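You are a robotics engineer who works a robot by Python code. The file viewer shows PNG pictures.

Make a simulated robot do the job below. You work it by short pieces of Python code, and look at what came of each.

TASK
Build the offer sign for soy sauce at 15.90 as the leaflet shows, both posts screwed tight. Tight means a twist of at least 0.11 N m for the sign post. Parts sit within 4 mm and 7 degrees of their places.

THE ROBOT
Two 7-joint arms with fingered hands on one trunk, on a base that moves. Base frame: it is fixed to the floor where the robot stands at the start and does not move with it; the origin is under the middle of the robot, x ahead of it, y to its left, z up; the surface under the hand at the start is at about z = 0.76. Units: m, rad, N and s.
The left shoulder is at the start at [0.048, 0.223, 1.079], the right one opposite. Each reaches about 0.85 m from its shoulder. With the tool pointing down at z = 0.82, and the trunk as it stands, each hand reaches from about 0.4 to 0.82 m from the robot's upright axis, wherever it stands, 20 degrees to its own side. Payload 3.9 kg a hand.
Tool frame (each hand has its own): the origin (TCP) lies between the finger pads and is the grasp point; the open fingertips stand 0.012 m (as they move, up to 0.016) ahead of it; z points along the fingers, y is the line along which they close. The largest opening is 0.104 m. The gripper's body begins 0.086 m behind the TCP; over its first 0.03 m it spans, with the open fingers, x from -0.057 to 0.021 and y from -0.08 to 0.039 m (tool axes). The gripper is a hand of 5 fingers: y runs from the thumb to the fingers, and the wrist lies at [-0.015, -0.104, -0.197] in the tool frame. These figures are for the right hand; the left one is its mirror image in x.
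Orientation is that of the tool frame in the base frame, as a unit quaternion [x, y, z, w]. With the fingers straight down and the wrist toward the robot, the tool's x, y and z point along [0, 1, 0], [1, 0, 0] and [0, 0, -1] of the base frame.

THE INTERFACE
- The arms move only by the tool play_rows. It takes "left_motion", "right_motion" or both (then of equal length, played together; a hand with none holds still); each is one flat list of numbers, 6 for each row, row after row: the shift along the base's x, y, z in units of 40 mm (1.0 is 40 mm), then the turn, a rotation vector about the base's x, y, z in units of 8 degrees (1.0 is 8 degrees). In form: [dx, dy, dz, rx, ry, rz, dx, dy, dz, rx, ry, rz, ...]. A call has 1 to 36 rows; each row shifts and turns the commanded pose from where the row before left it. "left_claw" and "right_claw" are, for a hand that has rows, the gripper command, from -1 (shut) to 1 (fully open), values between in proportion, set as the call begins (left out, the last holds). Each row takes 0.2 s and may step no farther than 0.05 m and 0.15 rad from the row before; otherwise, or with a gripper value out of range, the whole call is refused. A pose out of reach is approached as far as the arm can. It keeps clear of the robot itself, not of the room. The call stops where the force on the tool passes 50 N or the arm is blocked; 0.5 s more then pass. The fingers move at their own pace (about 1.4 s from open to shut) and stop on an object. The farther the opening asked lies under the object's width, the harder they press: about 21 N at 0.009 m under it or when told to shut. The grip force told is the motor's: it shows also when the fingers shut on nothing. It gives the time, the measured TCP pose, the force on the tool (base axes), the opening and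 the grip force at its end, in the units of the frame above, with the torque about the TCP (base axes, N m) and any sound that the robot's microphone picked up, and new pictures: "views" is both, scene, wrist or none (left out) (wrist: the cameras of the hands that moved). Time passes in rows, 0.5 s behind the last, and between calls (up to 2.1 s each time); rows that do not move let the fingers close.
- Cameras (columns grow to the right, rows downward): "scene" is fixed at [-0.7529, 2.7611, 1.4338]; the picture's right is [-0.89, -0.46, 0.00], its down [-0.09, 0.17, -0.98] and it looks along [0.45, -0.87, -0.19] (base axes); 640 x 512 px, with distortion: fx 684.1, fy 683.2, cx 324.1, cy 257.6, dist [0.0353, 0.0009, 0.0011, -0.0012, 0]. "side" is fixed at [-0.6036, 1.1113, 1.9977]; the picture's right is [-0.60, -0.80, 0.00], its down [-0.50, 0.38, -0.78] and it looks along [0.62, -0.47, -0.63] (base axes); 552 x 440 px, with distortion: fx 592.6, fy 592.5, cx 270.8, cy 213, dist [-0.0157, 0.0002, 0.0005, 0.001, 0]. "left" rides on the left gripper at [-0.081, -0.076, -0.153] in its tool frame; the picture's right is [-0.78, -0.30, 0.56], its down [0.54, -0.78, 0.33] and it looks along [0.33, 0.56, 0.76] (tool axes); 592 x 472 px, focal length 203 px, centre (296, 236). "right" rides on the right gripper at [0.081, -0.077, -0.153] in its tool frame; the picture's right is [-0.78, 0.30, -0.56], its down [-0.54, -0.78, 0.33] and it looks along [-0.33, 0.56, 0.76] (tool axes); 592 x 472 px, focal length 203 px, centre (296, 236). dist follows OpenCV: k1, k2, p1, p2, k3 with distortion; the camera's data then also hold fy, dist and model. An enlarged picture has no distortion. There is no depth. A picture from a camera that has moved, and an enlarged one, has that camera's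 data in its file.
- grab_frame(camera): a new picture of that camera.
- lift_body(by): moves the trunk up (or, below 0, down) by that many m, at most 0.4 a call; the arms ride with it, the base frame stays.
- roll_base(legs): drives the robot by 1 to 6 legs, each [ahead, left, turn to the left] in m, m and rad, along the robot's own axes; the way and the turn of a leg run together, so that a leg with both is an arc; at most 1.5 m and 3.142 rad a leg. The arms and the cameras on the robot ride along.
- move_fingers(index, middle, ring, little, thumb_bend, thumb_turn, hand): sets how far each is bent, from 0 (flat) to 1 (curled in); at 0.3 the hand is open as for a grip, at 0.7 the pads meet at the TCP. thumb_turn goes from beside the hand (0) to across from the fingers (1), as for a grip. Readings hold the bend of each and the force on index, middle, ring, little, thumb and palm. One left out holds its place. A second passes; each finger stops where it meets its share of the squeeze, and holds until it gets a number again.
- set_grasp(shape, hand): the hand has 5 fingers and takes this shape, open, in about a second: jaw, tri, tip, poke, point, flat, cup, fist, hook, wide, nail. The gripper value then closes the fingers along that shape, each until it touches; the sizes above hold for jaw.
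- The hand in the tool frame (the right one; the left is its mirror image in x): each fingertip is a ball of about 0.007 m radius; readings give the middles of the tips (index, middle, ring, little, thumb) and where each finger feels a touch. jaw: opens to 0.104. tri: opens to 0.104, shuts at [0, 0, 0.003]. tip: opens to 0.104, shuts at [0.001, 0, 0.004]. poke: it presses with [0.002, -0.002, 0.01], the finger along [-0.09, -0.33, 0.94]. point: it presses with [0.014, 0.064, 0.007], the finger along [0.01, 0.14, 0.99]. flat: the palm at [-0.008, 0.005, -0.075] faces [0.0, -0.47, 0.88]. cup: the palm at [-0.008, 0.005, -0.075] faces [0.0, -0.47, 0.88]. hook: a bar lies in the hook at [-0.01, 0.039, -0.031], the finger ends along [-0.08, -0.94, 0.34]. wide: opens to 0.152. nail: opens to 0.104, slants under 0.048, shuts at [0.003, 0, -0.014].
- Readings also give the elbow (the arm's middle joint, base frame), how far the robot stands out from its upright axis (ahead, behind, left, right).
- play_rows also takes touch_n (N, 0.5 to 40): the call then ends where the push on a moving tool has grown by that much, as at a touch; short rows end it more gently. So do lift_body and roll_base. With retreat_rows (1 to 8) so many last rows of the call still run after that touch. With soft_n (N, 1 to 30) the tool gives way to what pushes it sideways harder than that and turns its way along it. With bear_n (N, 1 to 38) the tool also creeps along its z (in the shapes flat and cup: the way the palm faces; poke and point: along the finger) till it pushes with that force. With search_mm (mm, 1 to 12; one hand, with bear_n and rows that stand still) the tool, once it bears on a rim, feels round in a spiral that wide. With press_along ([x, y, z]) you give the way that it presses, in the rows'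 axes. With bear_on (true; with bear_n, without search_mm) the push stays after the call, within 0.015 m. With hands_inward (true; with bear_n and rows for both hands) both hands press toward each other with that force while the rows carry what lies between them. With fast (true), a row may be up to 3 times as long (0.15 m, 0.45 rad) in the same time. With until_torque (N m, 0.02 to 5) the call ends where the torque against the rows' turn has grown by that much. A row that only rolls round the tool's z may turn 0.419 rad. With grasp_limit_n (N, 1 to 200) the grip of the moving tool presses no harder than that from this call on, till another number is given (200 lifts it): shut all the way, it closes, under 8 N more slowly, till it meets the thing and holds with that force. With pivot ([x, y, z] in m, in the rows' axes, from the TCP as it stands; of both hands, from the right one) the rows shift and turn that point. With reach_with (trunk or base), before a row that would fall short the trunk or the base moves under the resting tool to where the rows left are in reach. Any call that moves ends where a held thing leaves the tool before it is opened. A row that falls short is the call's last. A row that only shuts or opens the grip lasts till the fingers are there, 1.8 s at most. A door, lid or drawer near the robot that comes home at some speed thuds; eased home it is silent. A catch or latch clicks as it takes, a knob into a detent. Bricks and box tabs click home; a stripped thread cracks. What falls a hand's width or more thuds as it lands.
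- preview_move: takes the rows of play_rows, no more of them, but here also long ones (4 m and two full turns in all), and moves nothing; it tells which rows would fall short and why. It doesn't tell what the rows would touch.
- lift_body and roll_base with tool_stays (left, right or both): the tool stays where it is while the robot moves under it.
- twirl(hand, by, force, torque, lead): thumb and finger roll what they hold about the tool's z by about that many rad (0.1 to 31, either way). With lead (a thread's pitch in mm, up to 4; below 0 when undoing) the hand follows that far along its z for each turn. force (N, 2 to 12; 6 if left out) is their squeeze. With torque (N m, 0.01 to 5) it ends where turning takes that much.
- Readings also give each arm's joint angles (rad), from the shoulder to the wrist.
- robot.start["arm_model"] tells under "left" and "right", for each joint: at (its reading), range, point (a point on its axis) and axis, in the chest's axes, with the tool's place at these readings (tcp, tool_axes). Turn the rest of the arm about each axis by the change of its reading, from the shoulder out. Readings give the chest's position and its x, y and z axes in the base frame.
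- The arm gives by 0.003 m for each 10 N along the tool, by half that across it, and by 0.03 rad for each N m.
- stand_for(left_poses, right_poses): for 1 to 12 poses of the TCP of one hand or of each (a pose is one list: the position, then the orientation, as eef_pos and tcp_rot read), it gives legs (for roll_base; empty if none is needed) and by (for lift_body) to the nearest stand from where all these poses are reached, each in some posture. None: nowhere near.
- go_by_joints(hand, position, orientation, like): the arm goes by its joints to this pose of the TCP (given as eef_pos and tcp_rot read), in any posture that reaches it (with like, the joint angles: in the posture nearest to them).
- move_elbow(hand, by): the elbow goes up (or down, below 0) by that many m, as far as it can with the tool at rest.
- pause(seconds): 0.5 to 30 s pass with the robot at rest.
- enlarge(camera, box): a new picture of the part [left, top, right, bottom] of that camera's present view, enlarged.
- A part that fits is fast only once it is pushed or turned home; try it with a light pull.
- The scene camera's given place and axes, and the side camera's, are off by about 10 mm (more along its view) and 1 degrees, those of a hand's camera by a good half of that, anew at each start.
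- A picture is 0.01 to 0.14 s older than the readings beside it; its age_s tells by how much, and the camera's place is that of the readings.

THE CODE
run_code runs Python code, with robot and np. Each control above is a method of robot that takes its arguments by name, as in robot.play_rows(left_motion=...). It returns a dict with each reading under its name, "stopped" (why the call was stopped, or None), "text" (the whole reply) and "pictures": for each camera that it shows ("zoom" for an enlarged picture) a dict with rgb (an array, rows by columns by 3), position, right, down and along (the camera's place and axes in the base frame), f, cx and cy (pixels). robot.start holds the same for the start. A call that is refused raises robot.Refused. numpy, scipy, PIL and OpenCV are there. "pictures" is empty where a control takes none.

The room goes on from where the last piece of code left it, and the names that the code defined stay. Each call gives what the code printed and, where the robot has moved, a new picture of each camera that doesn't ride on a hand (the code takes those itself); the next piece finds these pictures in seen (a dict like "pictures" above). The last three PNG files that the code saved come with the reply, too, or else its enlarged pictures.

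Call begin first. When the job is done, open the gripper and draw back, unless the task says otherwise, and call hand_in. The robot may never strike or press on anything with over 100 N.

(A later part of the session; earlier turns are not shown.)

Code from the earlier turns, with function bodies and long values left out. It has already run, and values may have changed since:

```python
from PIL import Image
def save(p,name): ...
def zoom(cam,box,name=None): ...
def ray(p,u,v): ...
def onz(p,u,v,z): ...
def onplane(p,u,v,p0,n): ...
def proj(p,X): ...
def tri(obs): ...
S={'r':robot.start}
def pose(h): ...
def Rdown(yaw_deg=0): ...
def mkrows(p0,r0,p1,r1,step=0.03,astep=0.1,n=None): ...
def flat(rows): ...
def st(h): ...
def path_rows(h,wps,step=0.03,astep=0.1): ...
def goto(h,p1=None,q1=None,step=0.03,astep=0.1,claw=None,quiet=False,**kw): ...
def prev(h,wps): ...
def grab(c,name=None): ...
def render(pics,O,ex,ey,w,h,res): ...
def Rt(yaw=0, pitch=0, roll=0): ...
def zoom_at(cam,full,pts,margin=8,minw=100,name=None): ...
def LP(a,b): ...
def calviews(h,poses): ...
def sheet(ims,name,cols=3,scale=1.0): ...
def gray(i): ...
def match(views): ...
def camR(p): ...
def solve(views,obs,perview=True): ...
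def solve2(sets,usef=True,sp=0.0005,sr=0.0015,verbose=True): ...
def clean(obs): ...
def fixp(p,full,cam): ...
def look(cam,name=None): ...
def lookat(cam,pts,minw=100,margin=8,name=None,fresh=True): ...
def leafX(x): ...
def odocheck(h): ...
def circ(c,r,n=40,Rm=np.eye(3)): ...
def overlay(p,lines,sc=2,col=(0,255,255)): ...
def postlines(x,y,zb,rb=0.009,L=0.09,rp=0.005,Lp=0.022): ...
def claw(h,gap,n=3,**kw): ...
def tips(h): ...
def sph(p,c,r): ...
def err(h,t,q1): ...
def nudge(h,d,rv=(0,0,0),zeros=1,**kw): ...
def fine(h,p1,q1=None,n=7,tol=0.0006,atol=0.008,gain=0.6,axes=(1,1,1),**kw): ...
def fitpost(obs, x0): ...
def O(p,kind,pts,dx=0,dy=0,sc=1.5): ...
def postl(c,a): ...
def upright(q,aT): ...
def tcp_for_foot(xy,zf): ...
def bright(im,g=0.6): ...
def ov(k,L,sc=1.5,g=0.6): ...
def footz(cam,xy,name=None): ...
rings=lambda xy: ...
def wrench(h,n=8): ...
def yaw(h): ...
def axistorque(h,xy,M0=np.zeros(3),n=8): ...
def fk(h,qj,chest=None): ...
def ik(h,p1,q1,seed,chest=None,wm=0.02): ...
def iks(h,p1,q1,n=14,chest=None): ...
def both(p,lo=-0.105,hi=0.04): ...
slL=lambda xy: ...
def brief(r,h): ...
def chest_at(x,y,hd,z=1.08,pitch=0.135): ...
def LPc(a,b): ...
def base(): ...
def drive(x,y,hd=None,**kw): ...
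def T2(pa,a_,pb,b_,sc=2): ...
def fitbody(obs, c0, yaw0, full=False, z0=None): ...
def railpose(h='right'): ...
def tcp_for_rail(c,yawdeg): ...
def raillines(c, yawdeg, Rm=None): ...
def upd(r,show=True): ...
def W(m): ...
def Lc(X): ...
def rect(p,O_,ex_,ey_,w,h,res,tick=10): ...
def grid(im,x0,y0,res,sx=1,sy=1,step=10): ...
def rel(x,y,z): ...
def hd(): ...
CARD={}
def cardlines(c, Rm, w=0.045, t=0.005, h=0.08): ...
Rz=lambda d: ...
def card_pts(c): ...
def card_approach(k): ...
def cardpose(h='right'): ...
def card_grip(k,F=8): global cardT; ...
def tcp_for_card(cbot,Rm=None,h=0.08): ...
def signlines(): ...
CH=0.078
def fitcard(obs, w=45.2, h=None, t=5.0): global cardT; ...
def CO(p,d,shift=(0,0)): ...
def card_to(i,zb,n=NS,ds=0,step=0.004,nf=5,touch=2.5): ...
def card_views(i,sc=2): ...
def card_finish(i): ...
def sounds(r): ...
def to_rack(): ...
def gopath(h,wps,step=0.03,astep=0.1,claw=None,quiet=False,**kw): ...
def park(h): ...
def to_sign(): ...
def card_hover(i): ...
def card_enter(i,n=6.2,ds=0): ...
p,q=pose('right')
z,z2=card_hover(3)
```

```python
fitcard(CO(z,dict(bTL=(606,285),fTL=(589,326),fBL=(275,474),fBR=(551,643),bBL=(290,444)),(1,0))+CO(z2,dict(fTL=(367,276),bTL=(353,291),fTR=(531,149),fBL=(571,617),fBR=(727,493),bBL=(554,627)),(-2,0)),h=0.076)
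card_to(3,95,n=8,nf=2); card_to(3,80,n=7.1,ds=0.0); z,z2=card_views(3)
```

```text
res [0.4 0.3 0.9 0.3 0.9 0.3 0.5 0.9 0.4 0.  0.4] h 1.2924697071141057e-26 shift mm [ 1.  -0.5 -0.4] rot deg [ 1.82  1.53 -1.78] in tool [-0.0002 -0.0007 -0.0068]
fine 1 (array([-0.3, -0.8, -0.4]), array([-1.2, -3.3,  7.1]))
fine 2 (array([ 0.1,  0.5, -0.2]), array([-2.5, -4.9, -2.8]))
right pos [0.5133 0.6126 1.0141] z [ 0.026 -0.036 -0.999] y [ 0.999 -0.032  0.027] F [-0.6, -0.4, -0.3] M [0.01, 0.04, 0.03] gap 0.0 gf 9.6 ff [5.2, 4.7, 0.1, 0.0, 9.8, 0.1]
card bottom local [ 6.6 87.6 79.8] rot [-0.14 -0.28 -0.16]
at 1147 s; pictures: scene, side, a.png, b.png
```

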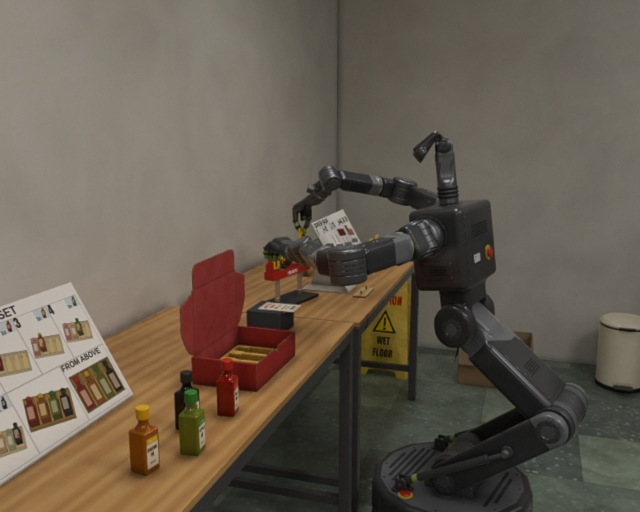

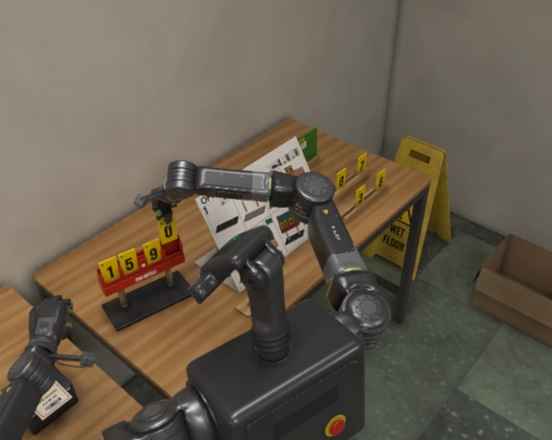

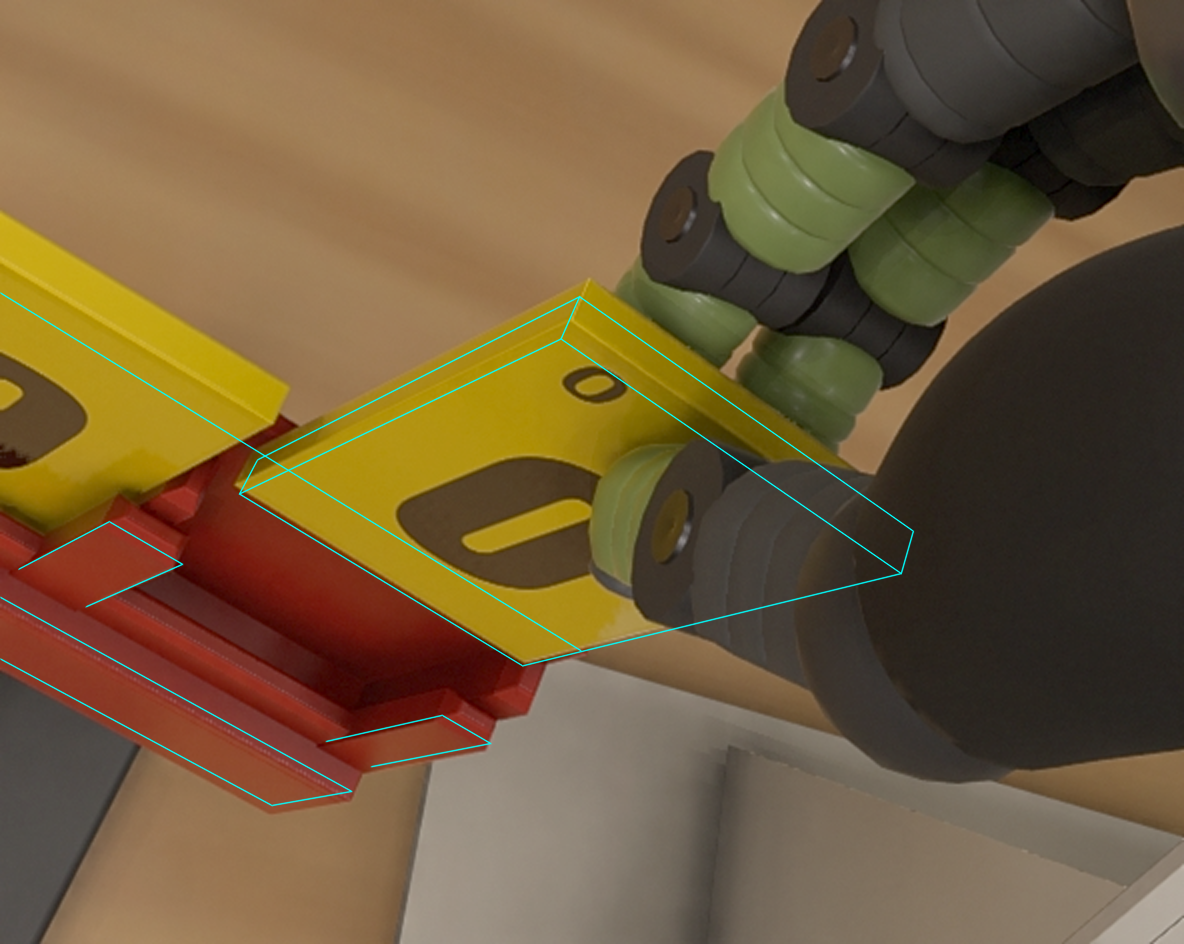

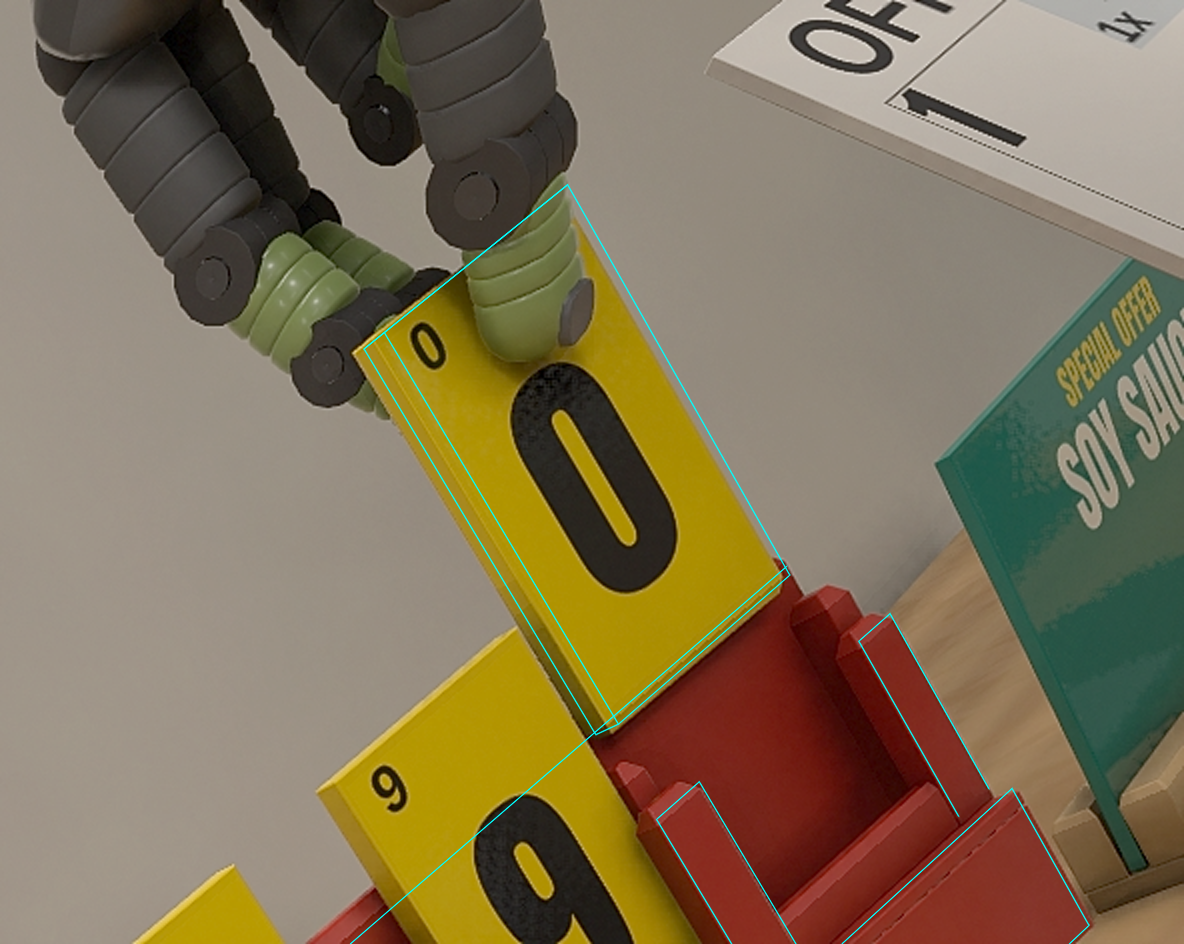

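```python
fitcard(CO(z,dict(bTL=(589,278),fTL=(572,320),fBL=(236,484),fBR=(523,662),bBL=(249,452)),(2,5))+CO(z2,dict(fTL=(374,339),bTL=(353,353),fBL=(607,722),fBR=(783,577),bBL=(588,733)),(-2,1)),h=0.076)
c,M=cardpose(); print(Lc(c+M@[0,0,-CH]))
card_to(3,78,n=7.0,ds=0.0,nf=3)
c,M=cardpose(); print(Lc(c+M@[0,0,-CH]))
p,q=pose('right')
r=goto('right',p+[0,0,-0.016],None,step=0.002,touch_n=2.5)
print(r['stopped'])
z,z2=card_views(3)
```

```text
res [0.3 0.2 0.7 0.3 0.9 0.8 0.4 0.6 0.4 0.7] h 1.2924697071141057e-26 shift mm [2.  0.1 0.5] rot deg [0.69 1.13 0.05] in tool [-0.0001  0.0014 -0.0073]
[ 6.2 86.6 80.3]
fine 2 (array([-0.7, -1.1,  1. ]), array([ 3.7,  3.7, -1.8]))
[ 8.  88.9 79. ]
right pos [0.5107 0.6118 0.9956] z [ 0.038 -0.042 -0.998] y [ 0.999 -0.032  0.039] F [-0.5, 0.9, -0.8] M [0.0, 0.02, -0.02] gap 0.0 gf 9.5 ff [5.2, 4.8, 0.0, 0.1, 10.0, 0.0]
None
right pos [0.5108 0.6119 0.9957] z [ 0.038 -0.042 -0.998] y [ 0.999 -0.032  0.039] F [-0.7, 0.0, -0.1] M [-0.02, 0.02, 0.01] gap 0.0 gf 10.1 ff [5.2, 4.7, 0.1, 0.0, 10.1, 0.1]
card bottom local [ 7.8 87.8 61.9] rot [ 0.21  0.21 -0.1 ]
at 1152 s; pictures: scene, side, a.png, b.png
```

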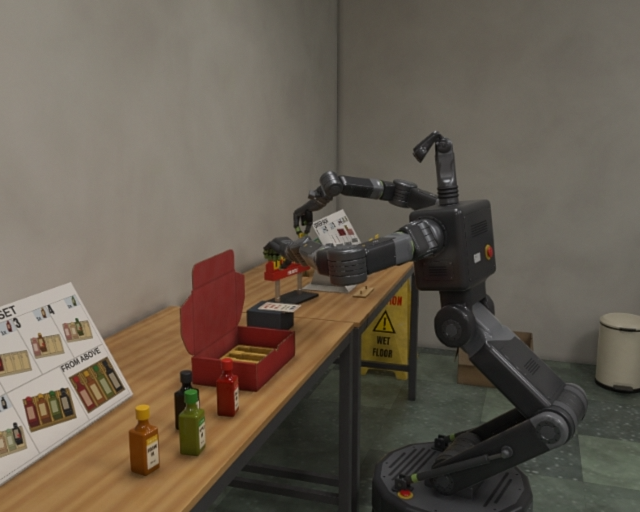

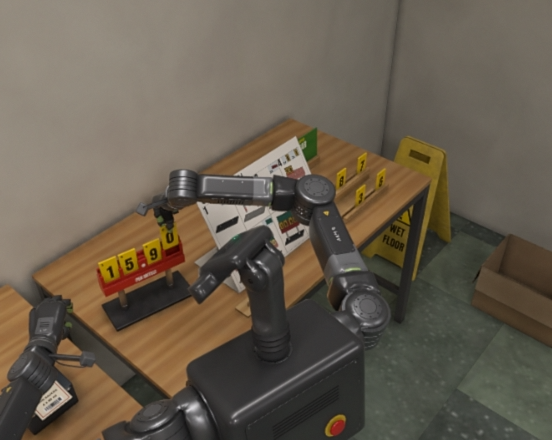

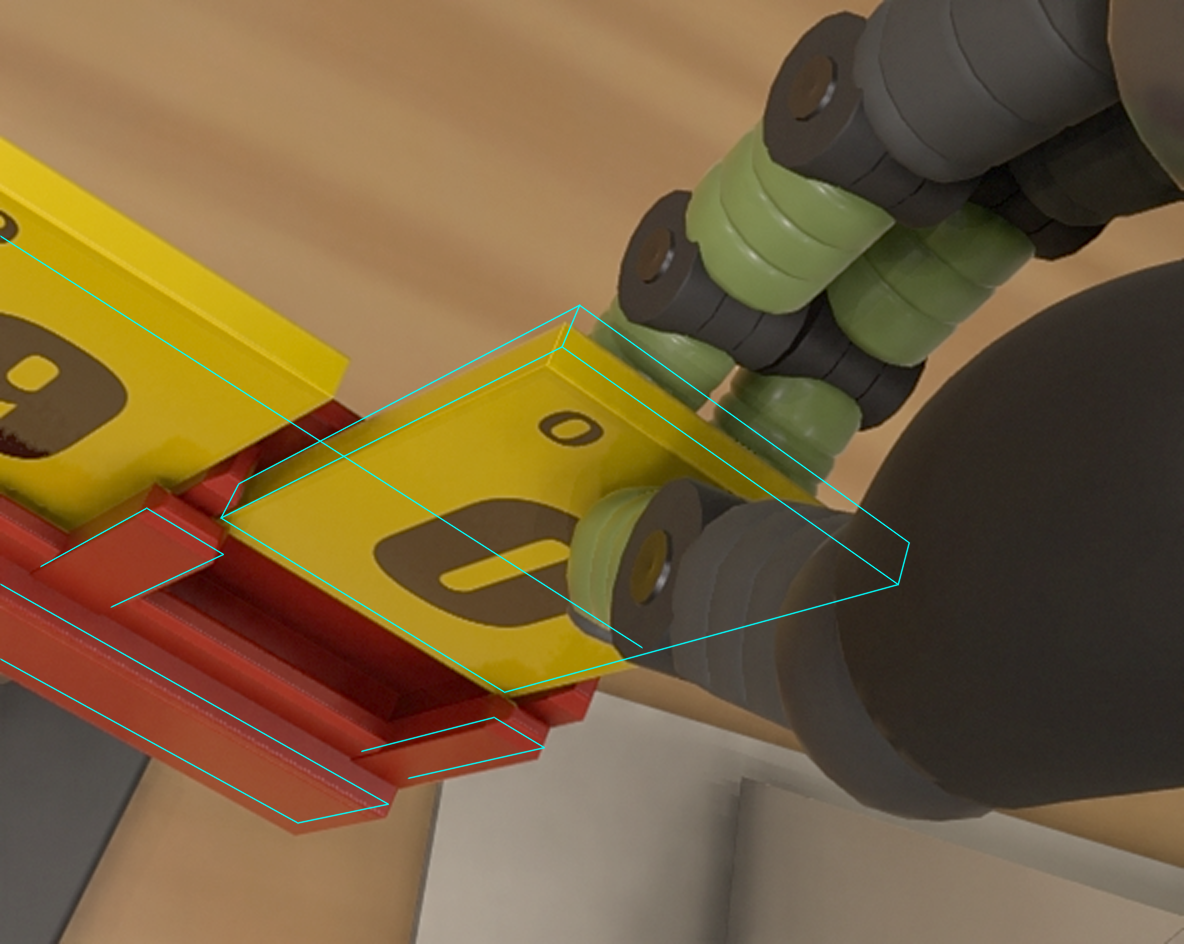

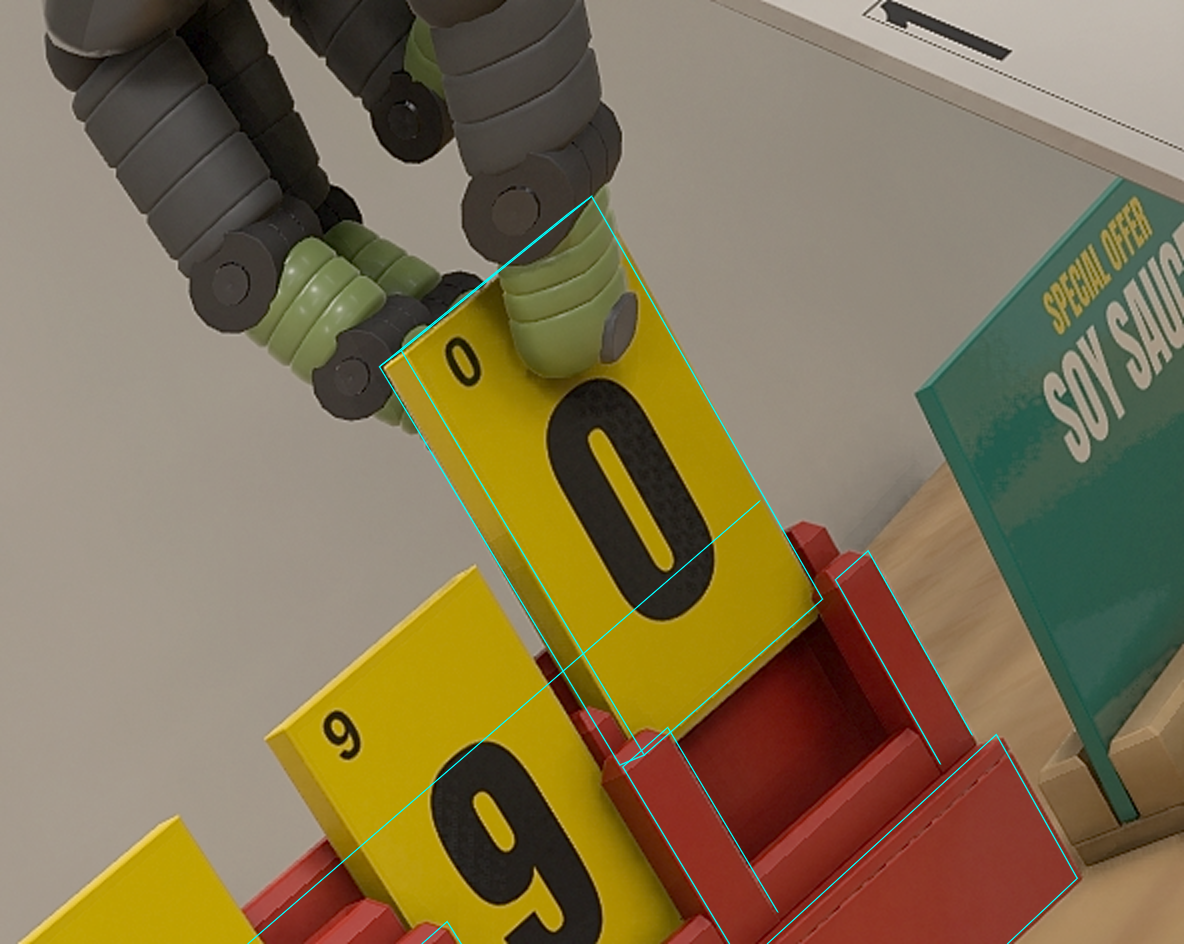

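```python
card_finish(3)
```

```text
right pos [0.5113 0.6137 0.9626] z [ 0.035 -0.042 -0.999] y [ 0.999 -0.03   0.036] F [0.6, 0.3, 0.7] M [-0.02, -0.03, 0.0] gap 0.0 gf 9.4 ff [6.2, 4.7, 0.1, 0.1, 10.0, 0.0]
bottom [ 7.  86.  28.7] [0.31, 0.44, 0.95] [7.8, 4.7, 0.0, 0.1, 10.0, 0.1]
right pos [0.5104 0.6115 0.9617] z [ 0.036 -0.043 -0.998] y [ 0.999 -0.032  0.037] F [0.5, 0.1, 0.6] M [0.01, -0.03, 0.03] gap 0.0244 gf 0.0 ff [0.0, 0.1, 0.0, 0.0, 0.0, 0.1]
right pos [0.5105 0.6118 1.0099] z [ 0.036 -0.043 -0.998] y [ 0.999 -0.032  0.037] F [0.2, -0.3, 0.6] M [0.0, -0.04, 0.01] gap 0.0244 gf 0.1 ff [0.0, 0.0, 0.1, 0.0, 0.0, 0.1]
at 1162 s; pictures: scene, side, a.png
```

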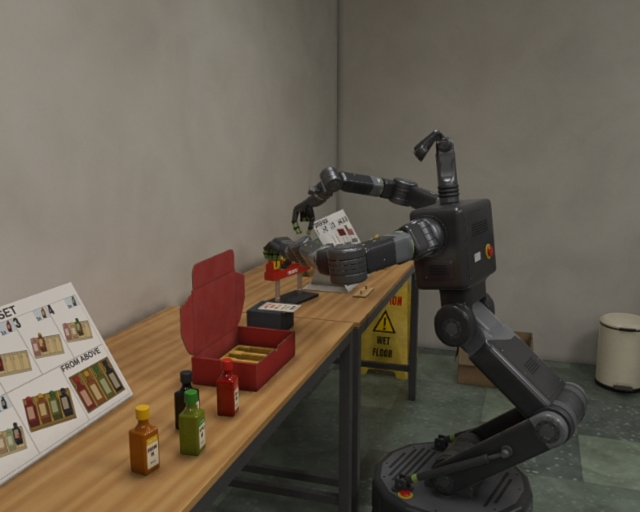

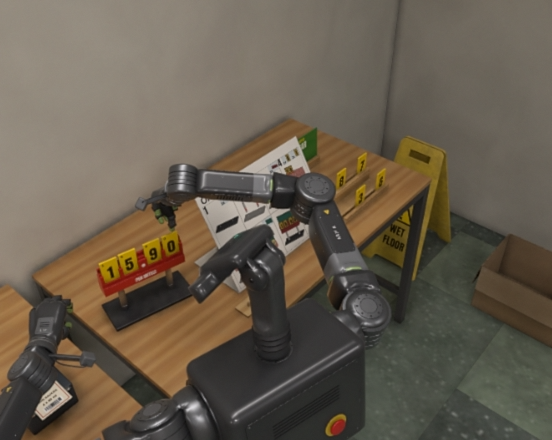

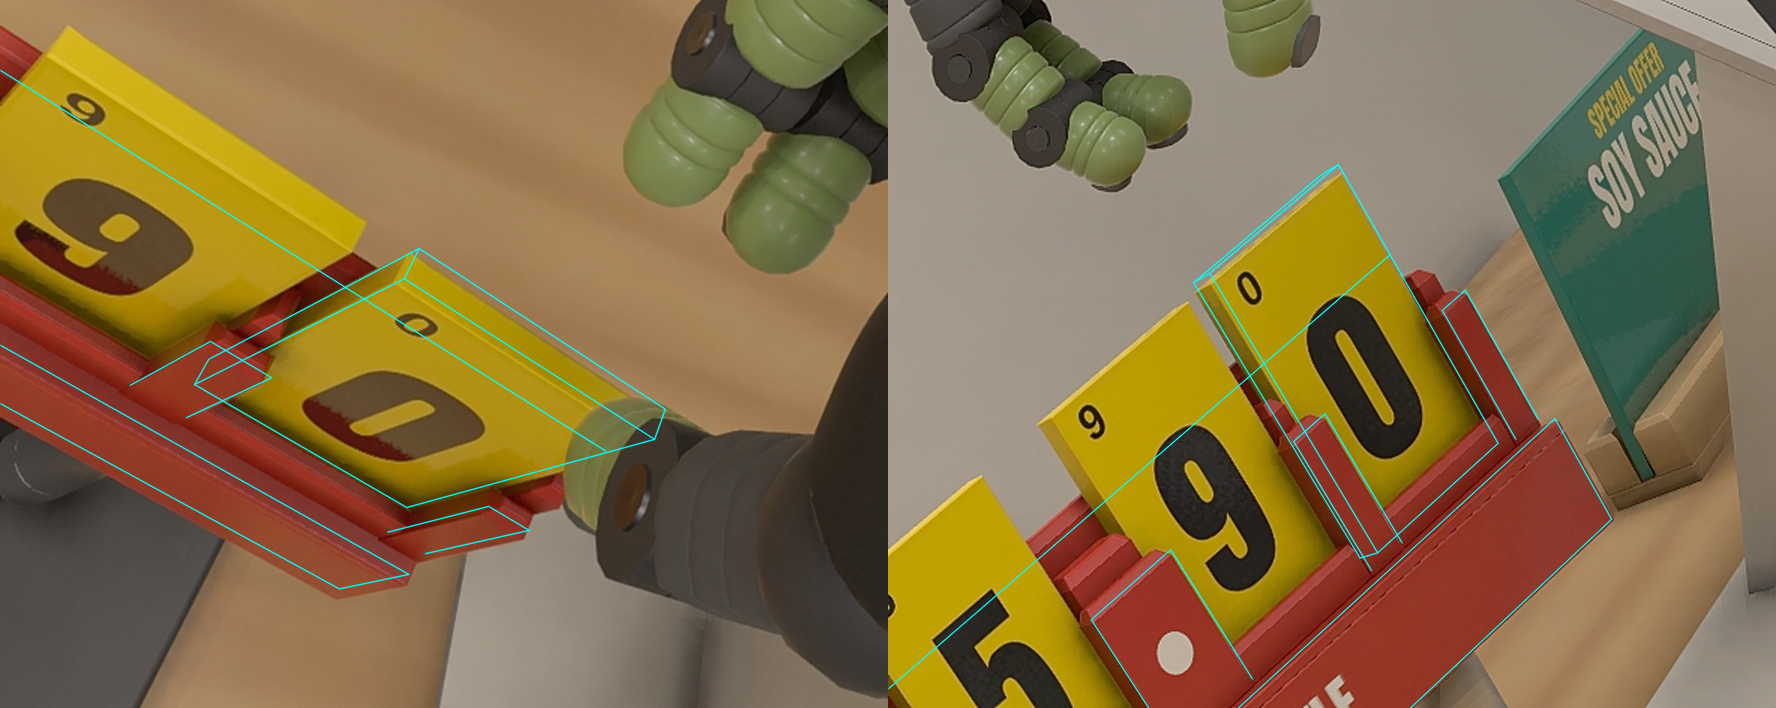

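```python
hc=np.array([0.683,0.217,0.902]); 
def boxpts(c,yaw,w,h):
    M=Rz(yaw); return [c+M@[0,b*w/2,-k*h] for b in(-1,1) for k in (0,1)]
HL1=lookat('left',boxpts(hc,12,0.22,0.15),margin=10)
Image.fromarray(ov(HL1,cardlines(hc,Rz(12),w=0.22,t=0.005,h=0.135),2,0.7)).save('a.png')
print(S['r'].keys())
```

```text
dict_keys(['stopped', 'text', 'time_s', 'left_eef_pos', 'left_tcp_rot', 'left_contact_force', 'left_mean force', 'left_moment', 'left_finger_gap', 'left_finger_force', 'left_shape', 'left_bend', 'left_finger forces', 'left_fingertips', 'left_joint angles', 'left_elbow', 'right_eef_pos', 'right_tcp_rot', 'right_contact_force', 'right_mean force', 'right_moment', 'right_finger_gap', 'right_finger_force', 'right_shape', 'right_bend', 'right_finger forces', 'right_fingertips', 'right_joint angles', 'right_elbow', 'trunk travel left (down, up)', 'robot x, y, heading', 'stands out', 'chest position', 'chest axes', 'pictures'])
at 1162 s; pictures: a.png
```

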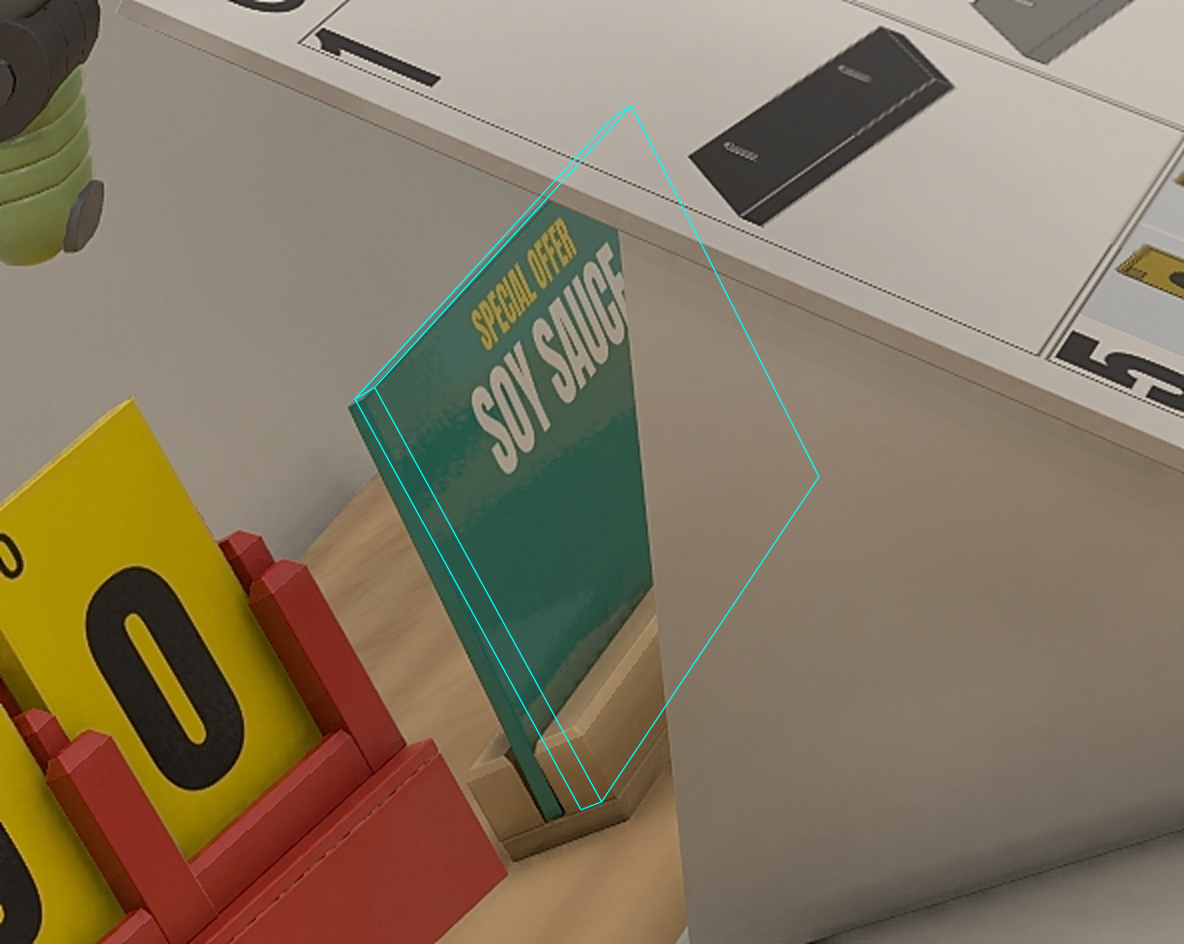

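```python
p,q=pose('right'); print(S['r']['right_elbow'])
gopath('right',[(p+[0,0.01,0.04],None),([0.63,0.63,1.04],Rt(-3))],step=0.015,touch_n=4)
upd(robot.pause(seconds=0.7)); print(S['r']['right_elbow'])
gp=[W((n,s,z)) for n in(-15,15) for s in(-120,120) for z in(0,110)]
G1=lookat('right',gp,margin=5)
Image.fromarray(ov(G1,[],2.5,0.7)).save('a.png'); print(G1['position'],Lc(G1['position']))
```

```text
[0.218, 0.3704, 1.1497]
right pos [0.6249 0.6279 1.0402] z [-0.001  0.001 -1.   ] y [ 0.999 -0.05  -0.001] F [-0.1, -0.4, 0.6] M [0.03, 0.01, -0.03] gap 0.0244 gf 0.0 ff [0.0, 0.0, 0.0, 0.0, 0.0, 0.0]
[0.2306, 0.5623, 1.1616]
[0.5465 0.7135 1.1967] [-21.2 -15.2 333.6]
at 1169 s; pictures: scene, side, a.png
```

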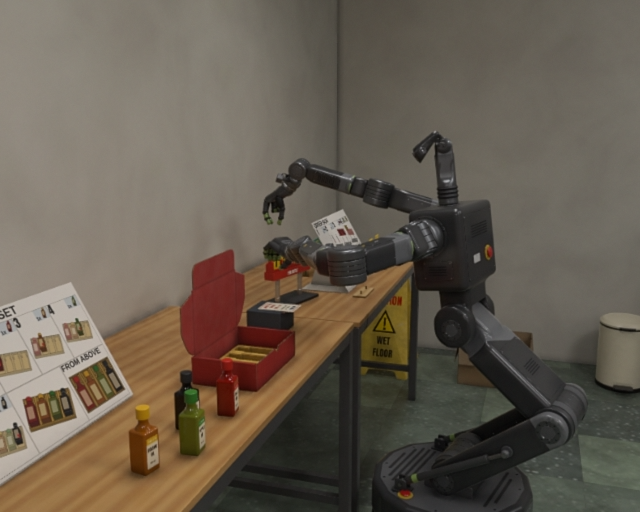

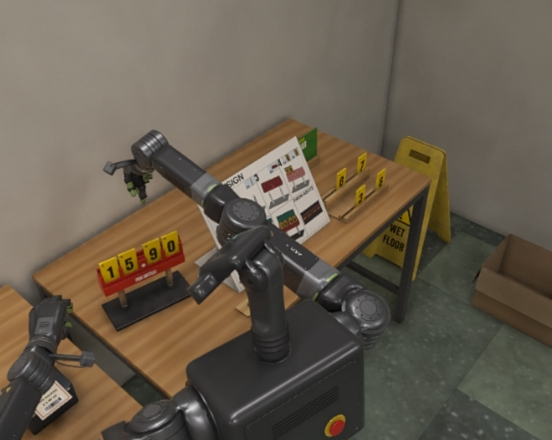

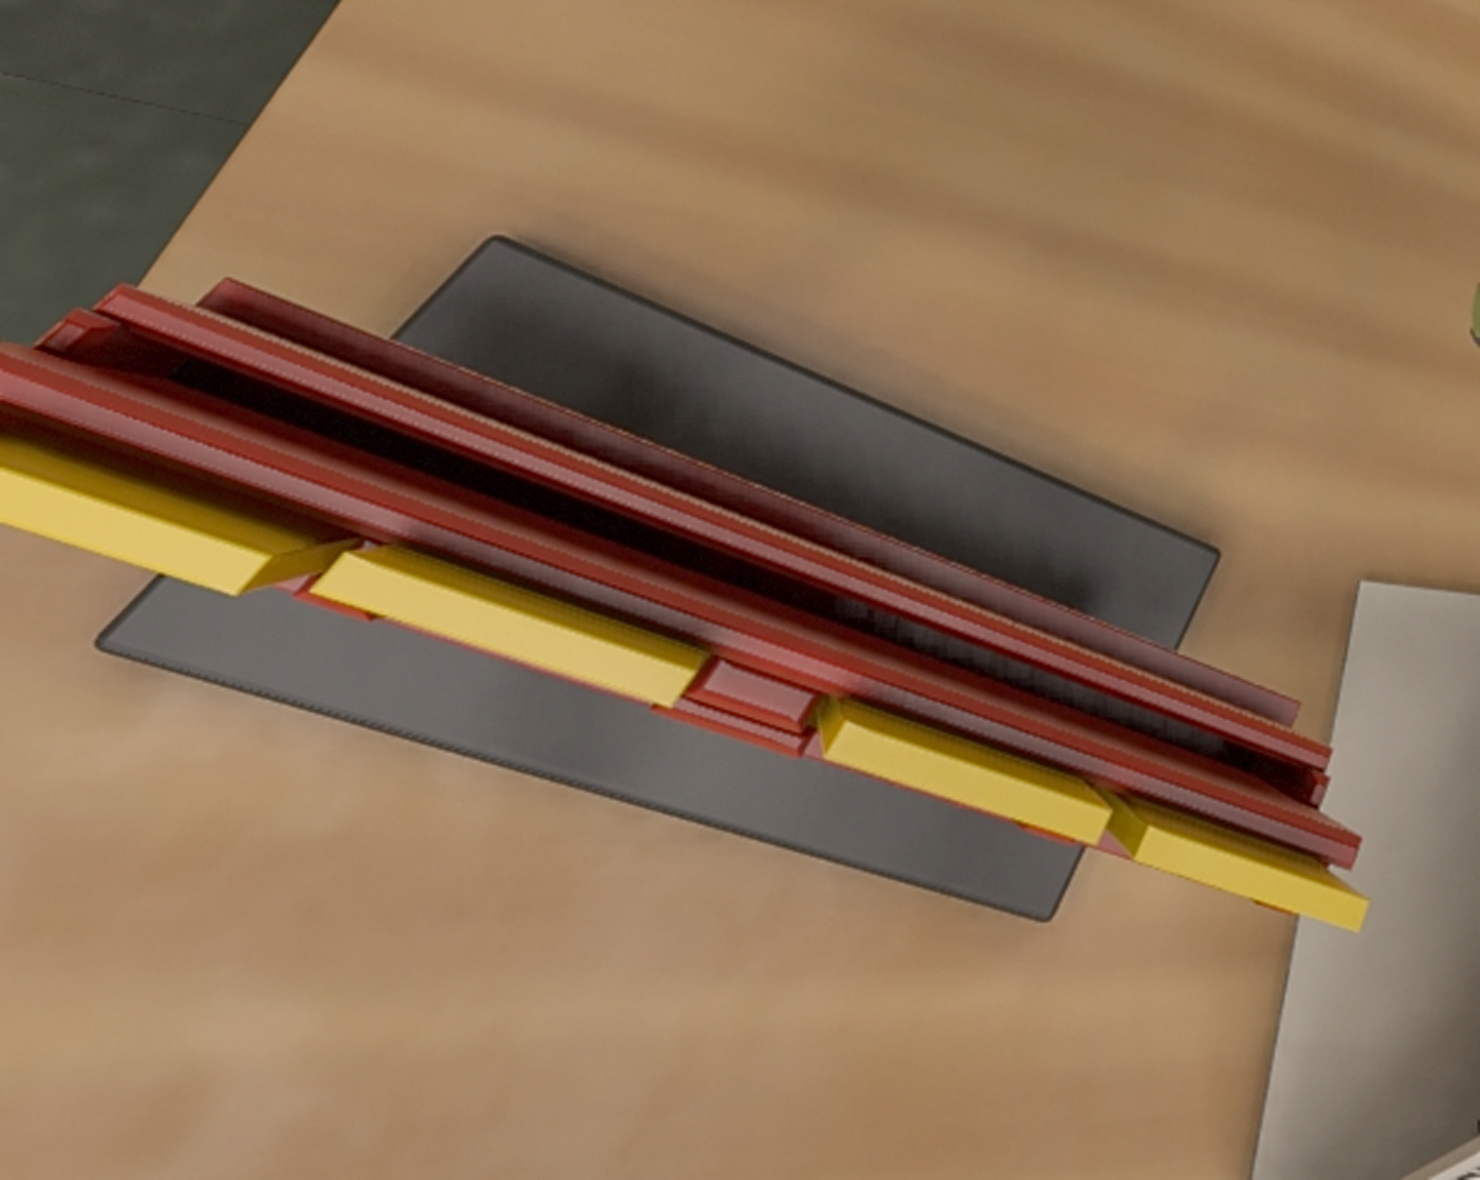

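```python
def ends(cam='right'):
    out=[]
    for s0 in(-110,110):
        out.append(lookat(cam,[W((n,s0+s,z)) for n in(-14,8) for s in(-14,14) for z in(30,86)],margin=3,minw=60))
    return out
EA=ends()
p,q=pose('right')
goto('right',[0.66,0.58,1.02],Rt(-3,-8),step=0.012,touch_n=4); upd(robot.pause(seconds=0.7)); print(S['r']['right_elbow'])
EB=ends()
print(Lc(EA[0]['position']),Lc(EB[0]['position']))
sheet([ov(k,[],1.5,0.6) for k in EA],'a.png',2); sheet([ov(k,[],1.5,0.6) for k in EB],'b.png',2)
```

```text
right pos [0.6259 0.6275 1.0405] z [-0.003  0.    -1.   ] y [ 0.999 -0.05  -0.003] F [-0.2, 0.2, -0.8] M [0.0, 0.0, 0.03] gap 0.0244 gf 0.0 ff [0.1, 0.0, 0.0, 0.0, 0.1, 0.0]
time_s: 1170.7
left_eef_pos: [0.4096, 0.9402, 0.9647]
left_tcp_rot: [0.815, 0.453, 0.175, 0.315]
left_contact_force: [0.2, -0.9, 0.1]
left_moment: [0.02, 0.0, -0.01]
left_finger_gap: 0.0225
left_finger_force: 0.1
left_shape: jaw
left_bend: [0.62, 0.62, 0.62, 0.62, 0.61, 1.0]
left_finger forces: [0.0, 0.0, 0.1, 0.1, 0.1, 0.0]
left_fingertips: [[-0.0065, 0.0171, 0.0042], [0.0112, 0.017, 0.0049], [0.0281, 0.0172, -0.0005], [0.0432, 0.0204, -0.0118], [-0.0004, -0.0176, 0.0028]]
left_joint angles: [1.182, 1.499, -1.147, 2.21, 0.501, -0.237, 1.005]
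left_elbow: [0.002, 1.2567, 1.0644]
right_eef_pos: [0.6259, 0.6275, 1.0405]
right_tcp_rot: [0.724, 0.689, -0.001, -0.001]
right_contact_force: [-0.2, 0.2, -0.8]
right_moment: [0.0, 0.0, 0.03]
right_finger_gap: 0.0244
right_finger_force: 0.0
right_shape: tri
right_bend: [0.6, 0.61, 0.95, 0.97, 0.6, 1.0]
right_finger forces: [0.1, 0.0, 0.0, 0.0, 0.1, 0.0]
right_fingertips: [[0.0094, 0.0194, 0.0039], [-0.0093, 0.0194, 0.0048], [-0.025, -0.0072, -0.0568], [-0.0366, -0.0096, -0.0623], [-0.0007, -0.0206, 0.0036]]
right_joint angles: [1.974, -0.236, -1.36, 0.047, 1.255, -1.218, 0.297]
right_elbow: [0.227, 0.5656, 1.1639]
right hand out of reach, approached as far as the arm can: row 1 (row 1: the arm is stretched; short by 0.009 m and 0.017 rad)
right joints allow a turn about the tool's z of: [0.0, -0.175]
trunk travel left (down, up): [-0.199, 0.192]
robot x, y, heading: [-0.1151, 0.7169, -0.051]
stands out: [0.8, 0.415, 0.619, 0.287]
chest position: [-0.1019, 0.7136, 1.0801]
chest axes: [[0.9892, -0.0533, -0.1366], [0.0535, 0.9986, -0.0022], [0.1366, -0.0052, 0.9906]]
Traceback (most recent call last):
  File "code123", line 8, in <module>
    goto('right',[0.66,0.58,1.02],Rt(-3,-8),step=0.012,touch_n=4); upd(robot.pause(seconds=0.7)); print(S['r']['right_elbow'])
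    ~~~~^^^^^^^^^^^^^^^^^^^^^^^^^^^^^^^^^^^^^^^^^^^^^^^^^^^^^^^^^
  File "code5", line 27, in goto
    return gopath(h,[(p1,q1)],step,astep,claw,quiet,**kw)
  File "code100", line 15, in gopath
    print(r['text']); raise RuntimeError('fell short')
                      ^^^^^^^^^^^^^^^^^^^^^^^^^^^^^^^^
RuntimeError: fell short
at 1171 s; pictures: scene, side, 1178_zoom.png, 1180_zoom.png
```

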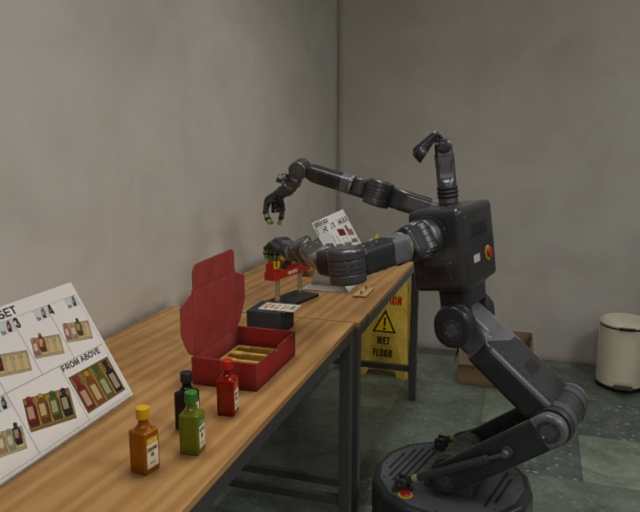

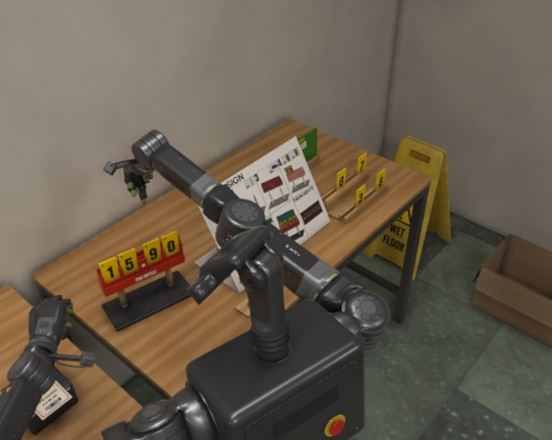

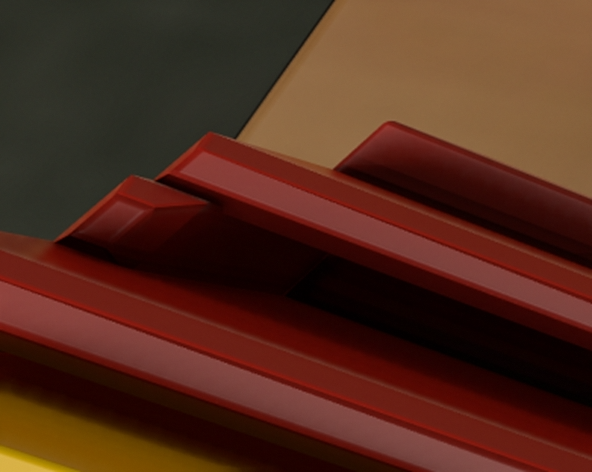

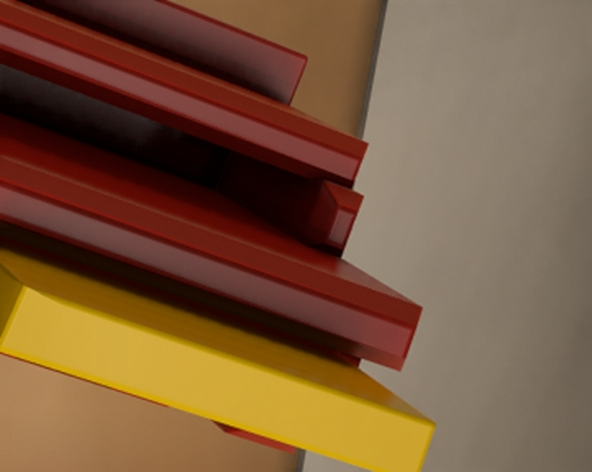

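```python
gopath('right',[([0.60,0.64,1.035],Rt(-3)),([0.595,0.71,1.005],Rt(-3))],step=0.012,touch_n=4); upd(robot.pause(seconds=0.7)); print(S['r']['right_elbow'])
EB=ends()
print(Lc(EA[0]['position']),Lc(EB[0]['position']))
sheet([ov(k,[],1.5,0.55) for k in EA],'a.png',2); sheet([ov(k,[],1.5,0.55) for k in EB],'b.png',2)
```

```text
right pos [0.5944 0.7112 1.0042] z [-0.003  0.    -1.   ] y [ 0.999 -0.05  -0.003] F [0.9, 0.1, -0.3] M [0.0, 0.03, 0.0] gap 0.0244 gf 0.1 ff [0.0, 0.0, 0.0, 0.0, 0.0, 0.1]
[0.24, 0.5339, 1.14]
[-21.2 -15.2 333.6] [ 15.5 -94.2 297.8]
at 1177 s; pictures: scene, side, a.png, b.png
```

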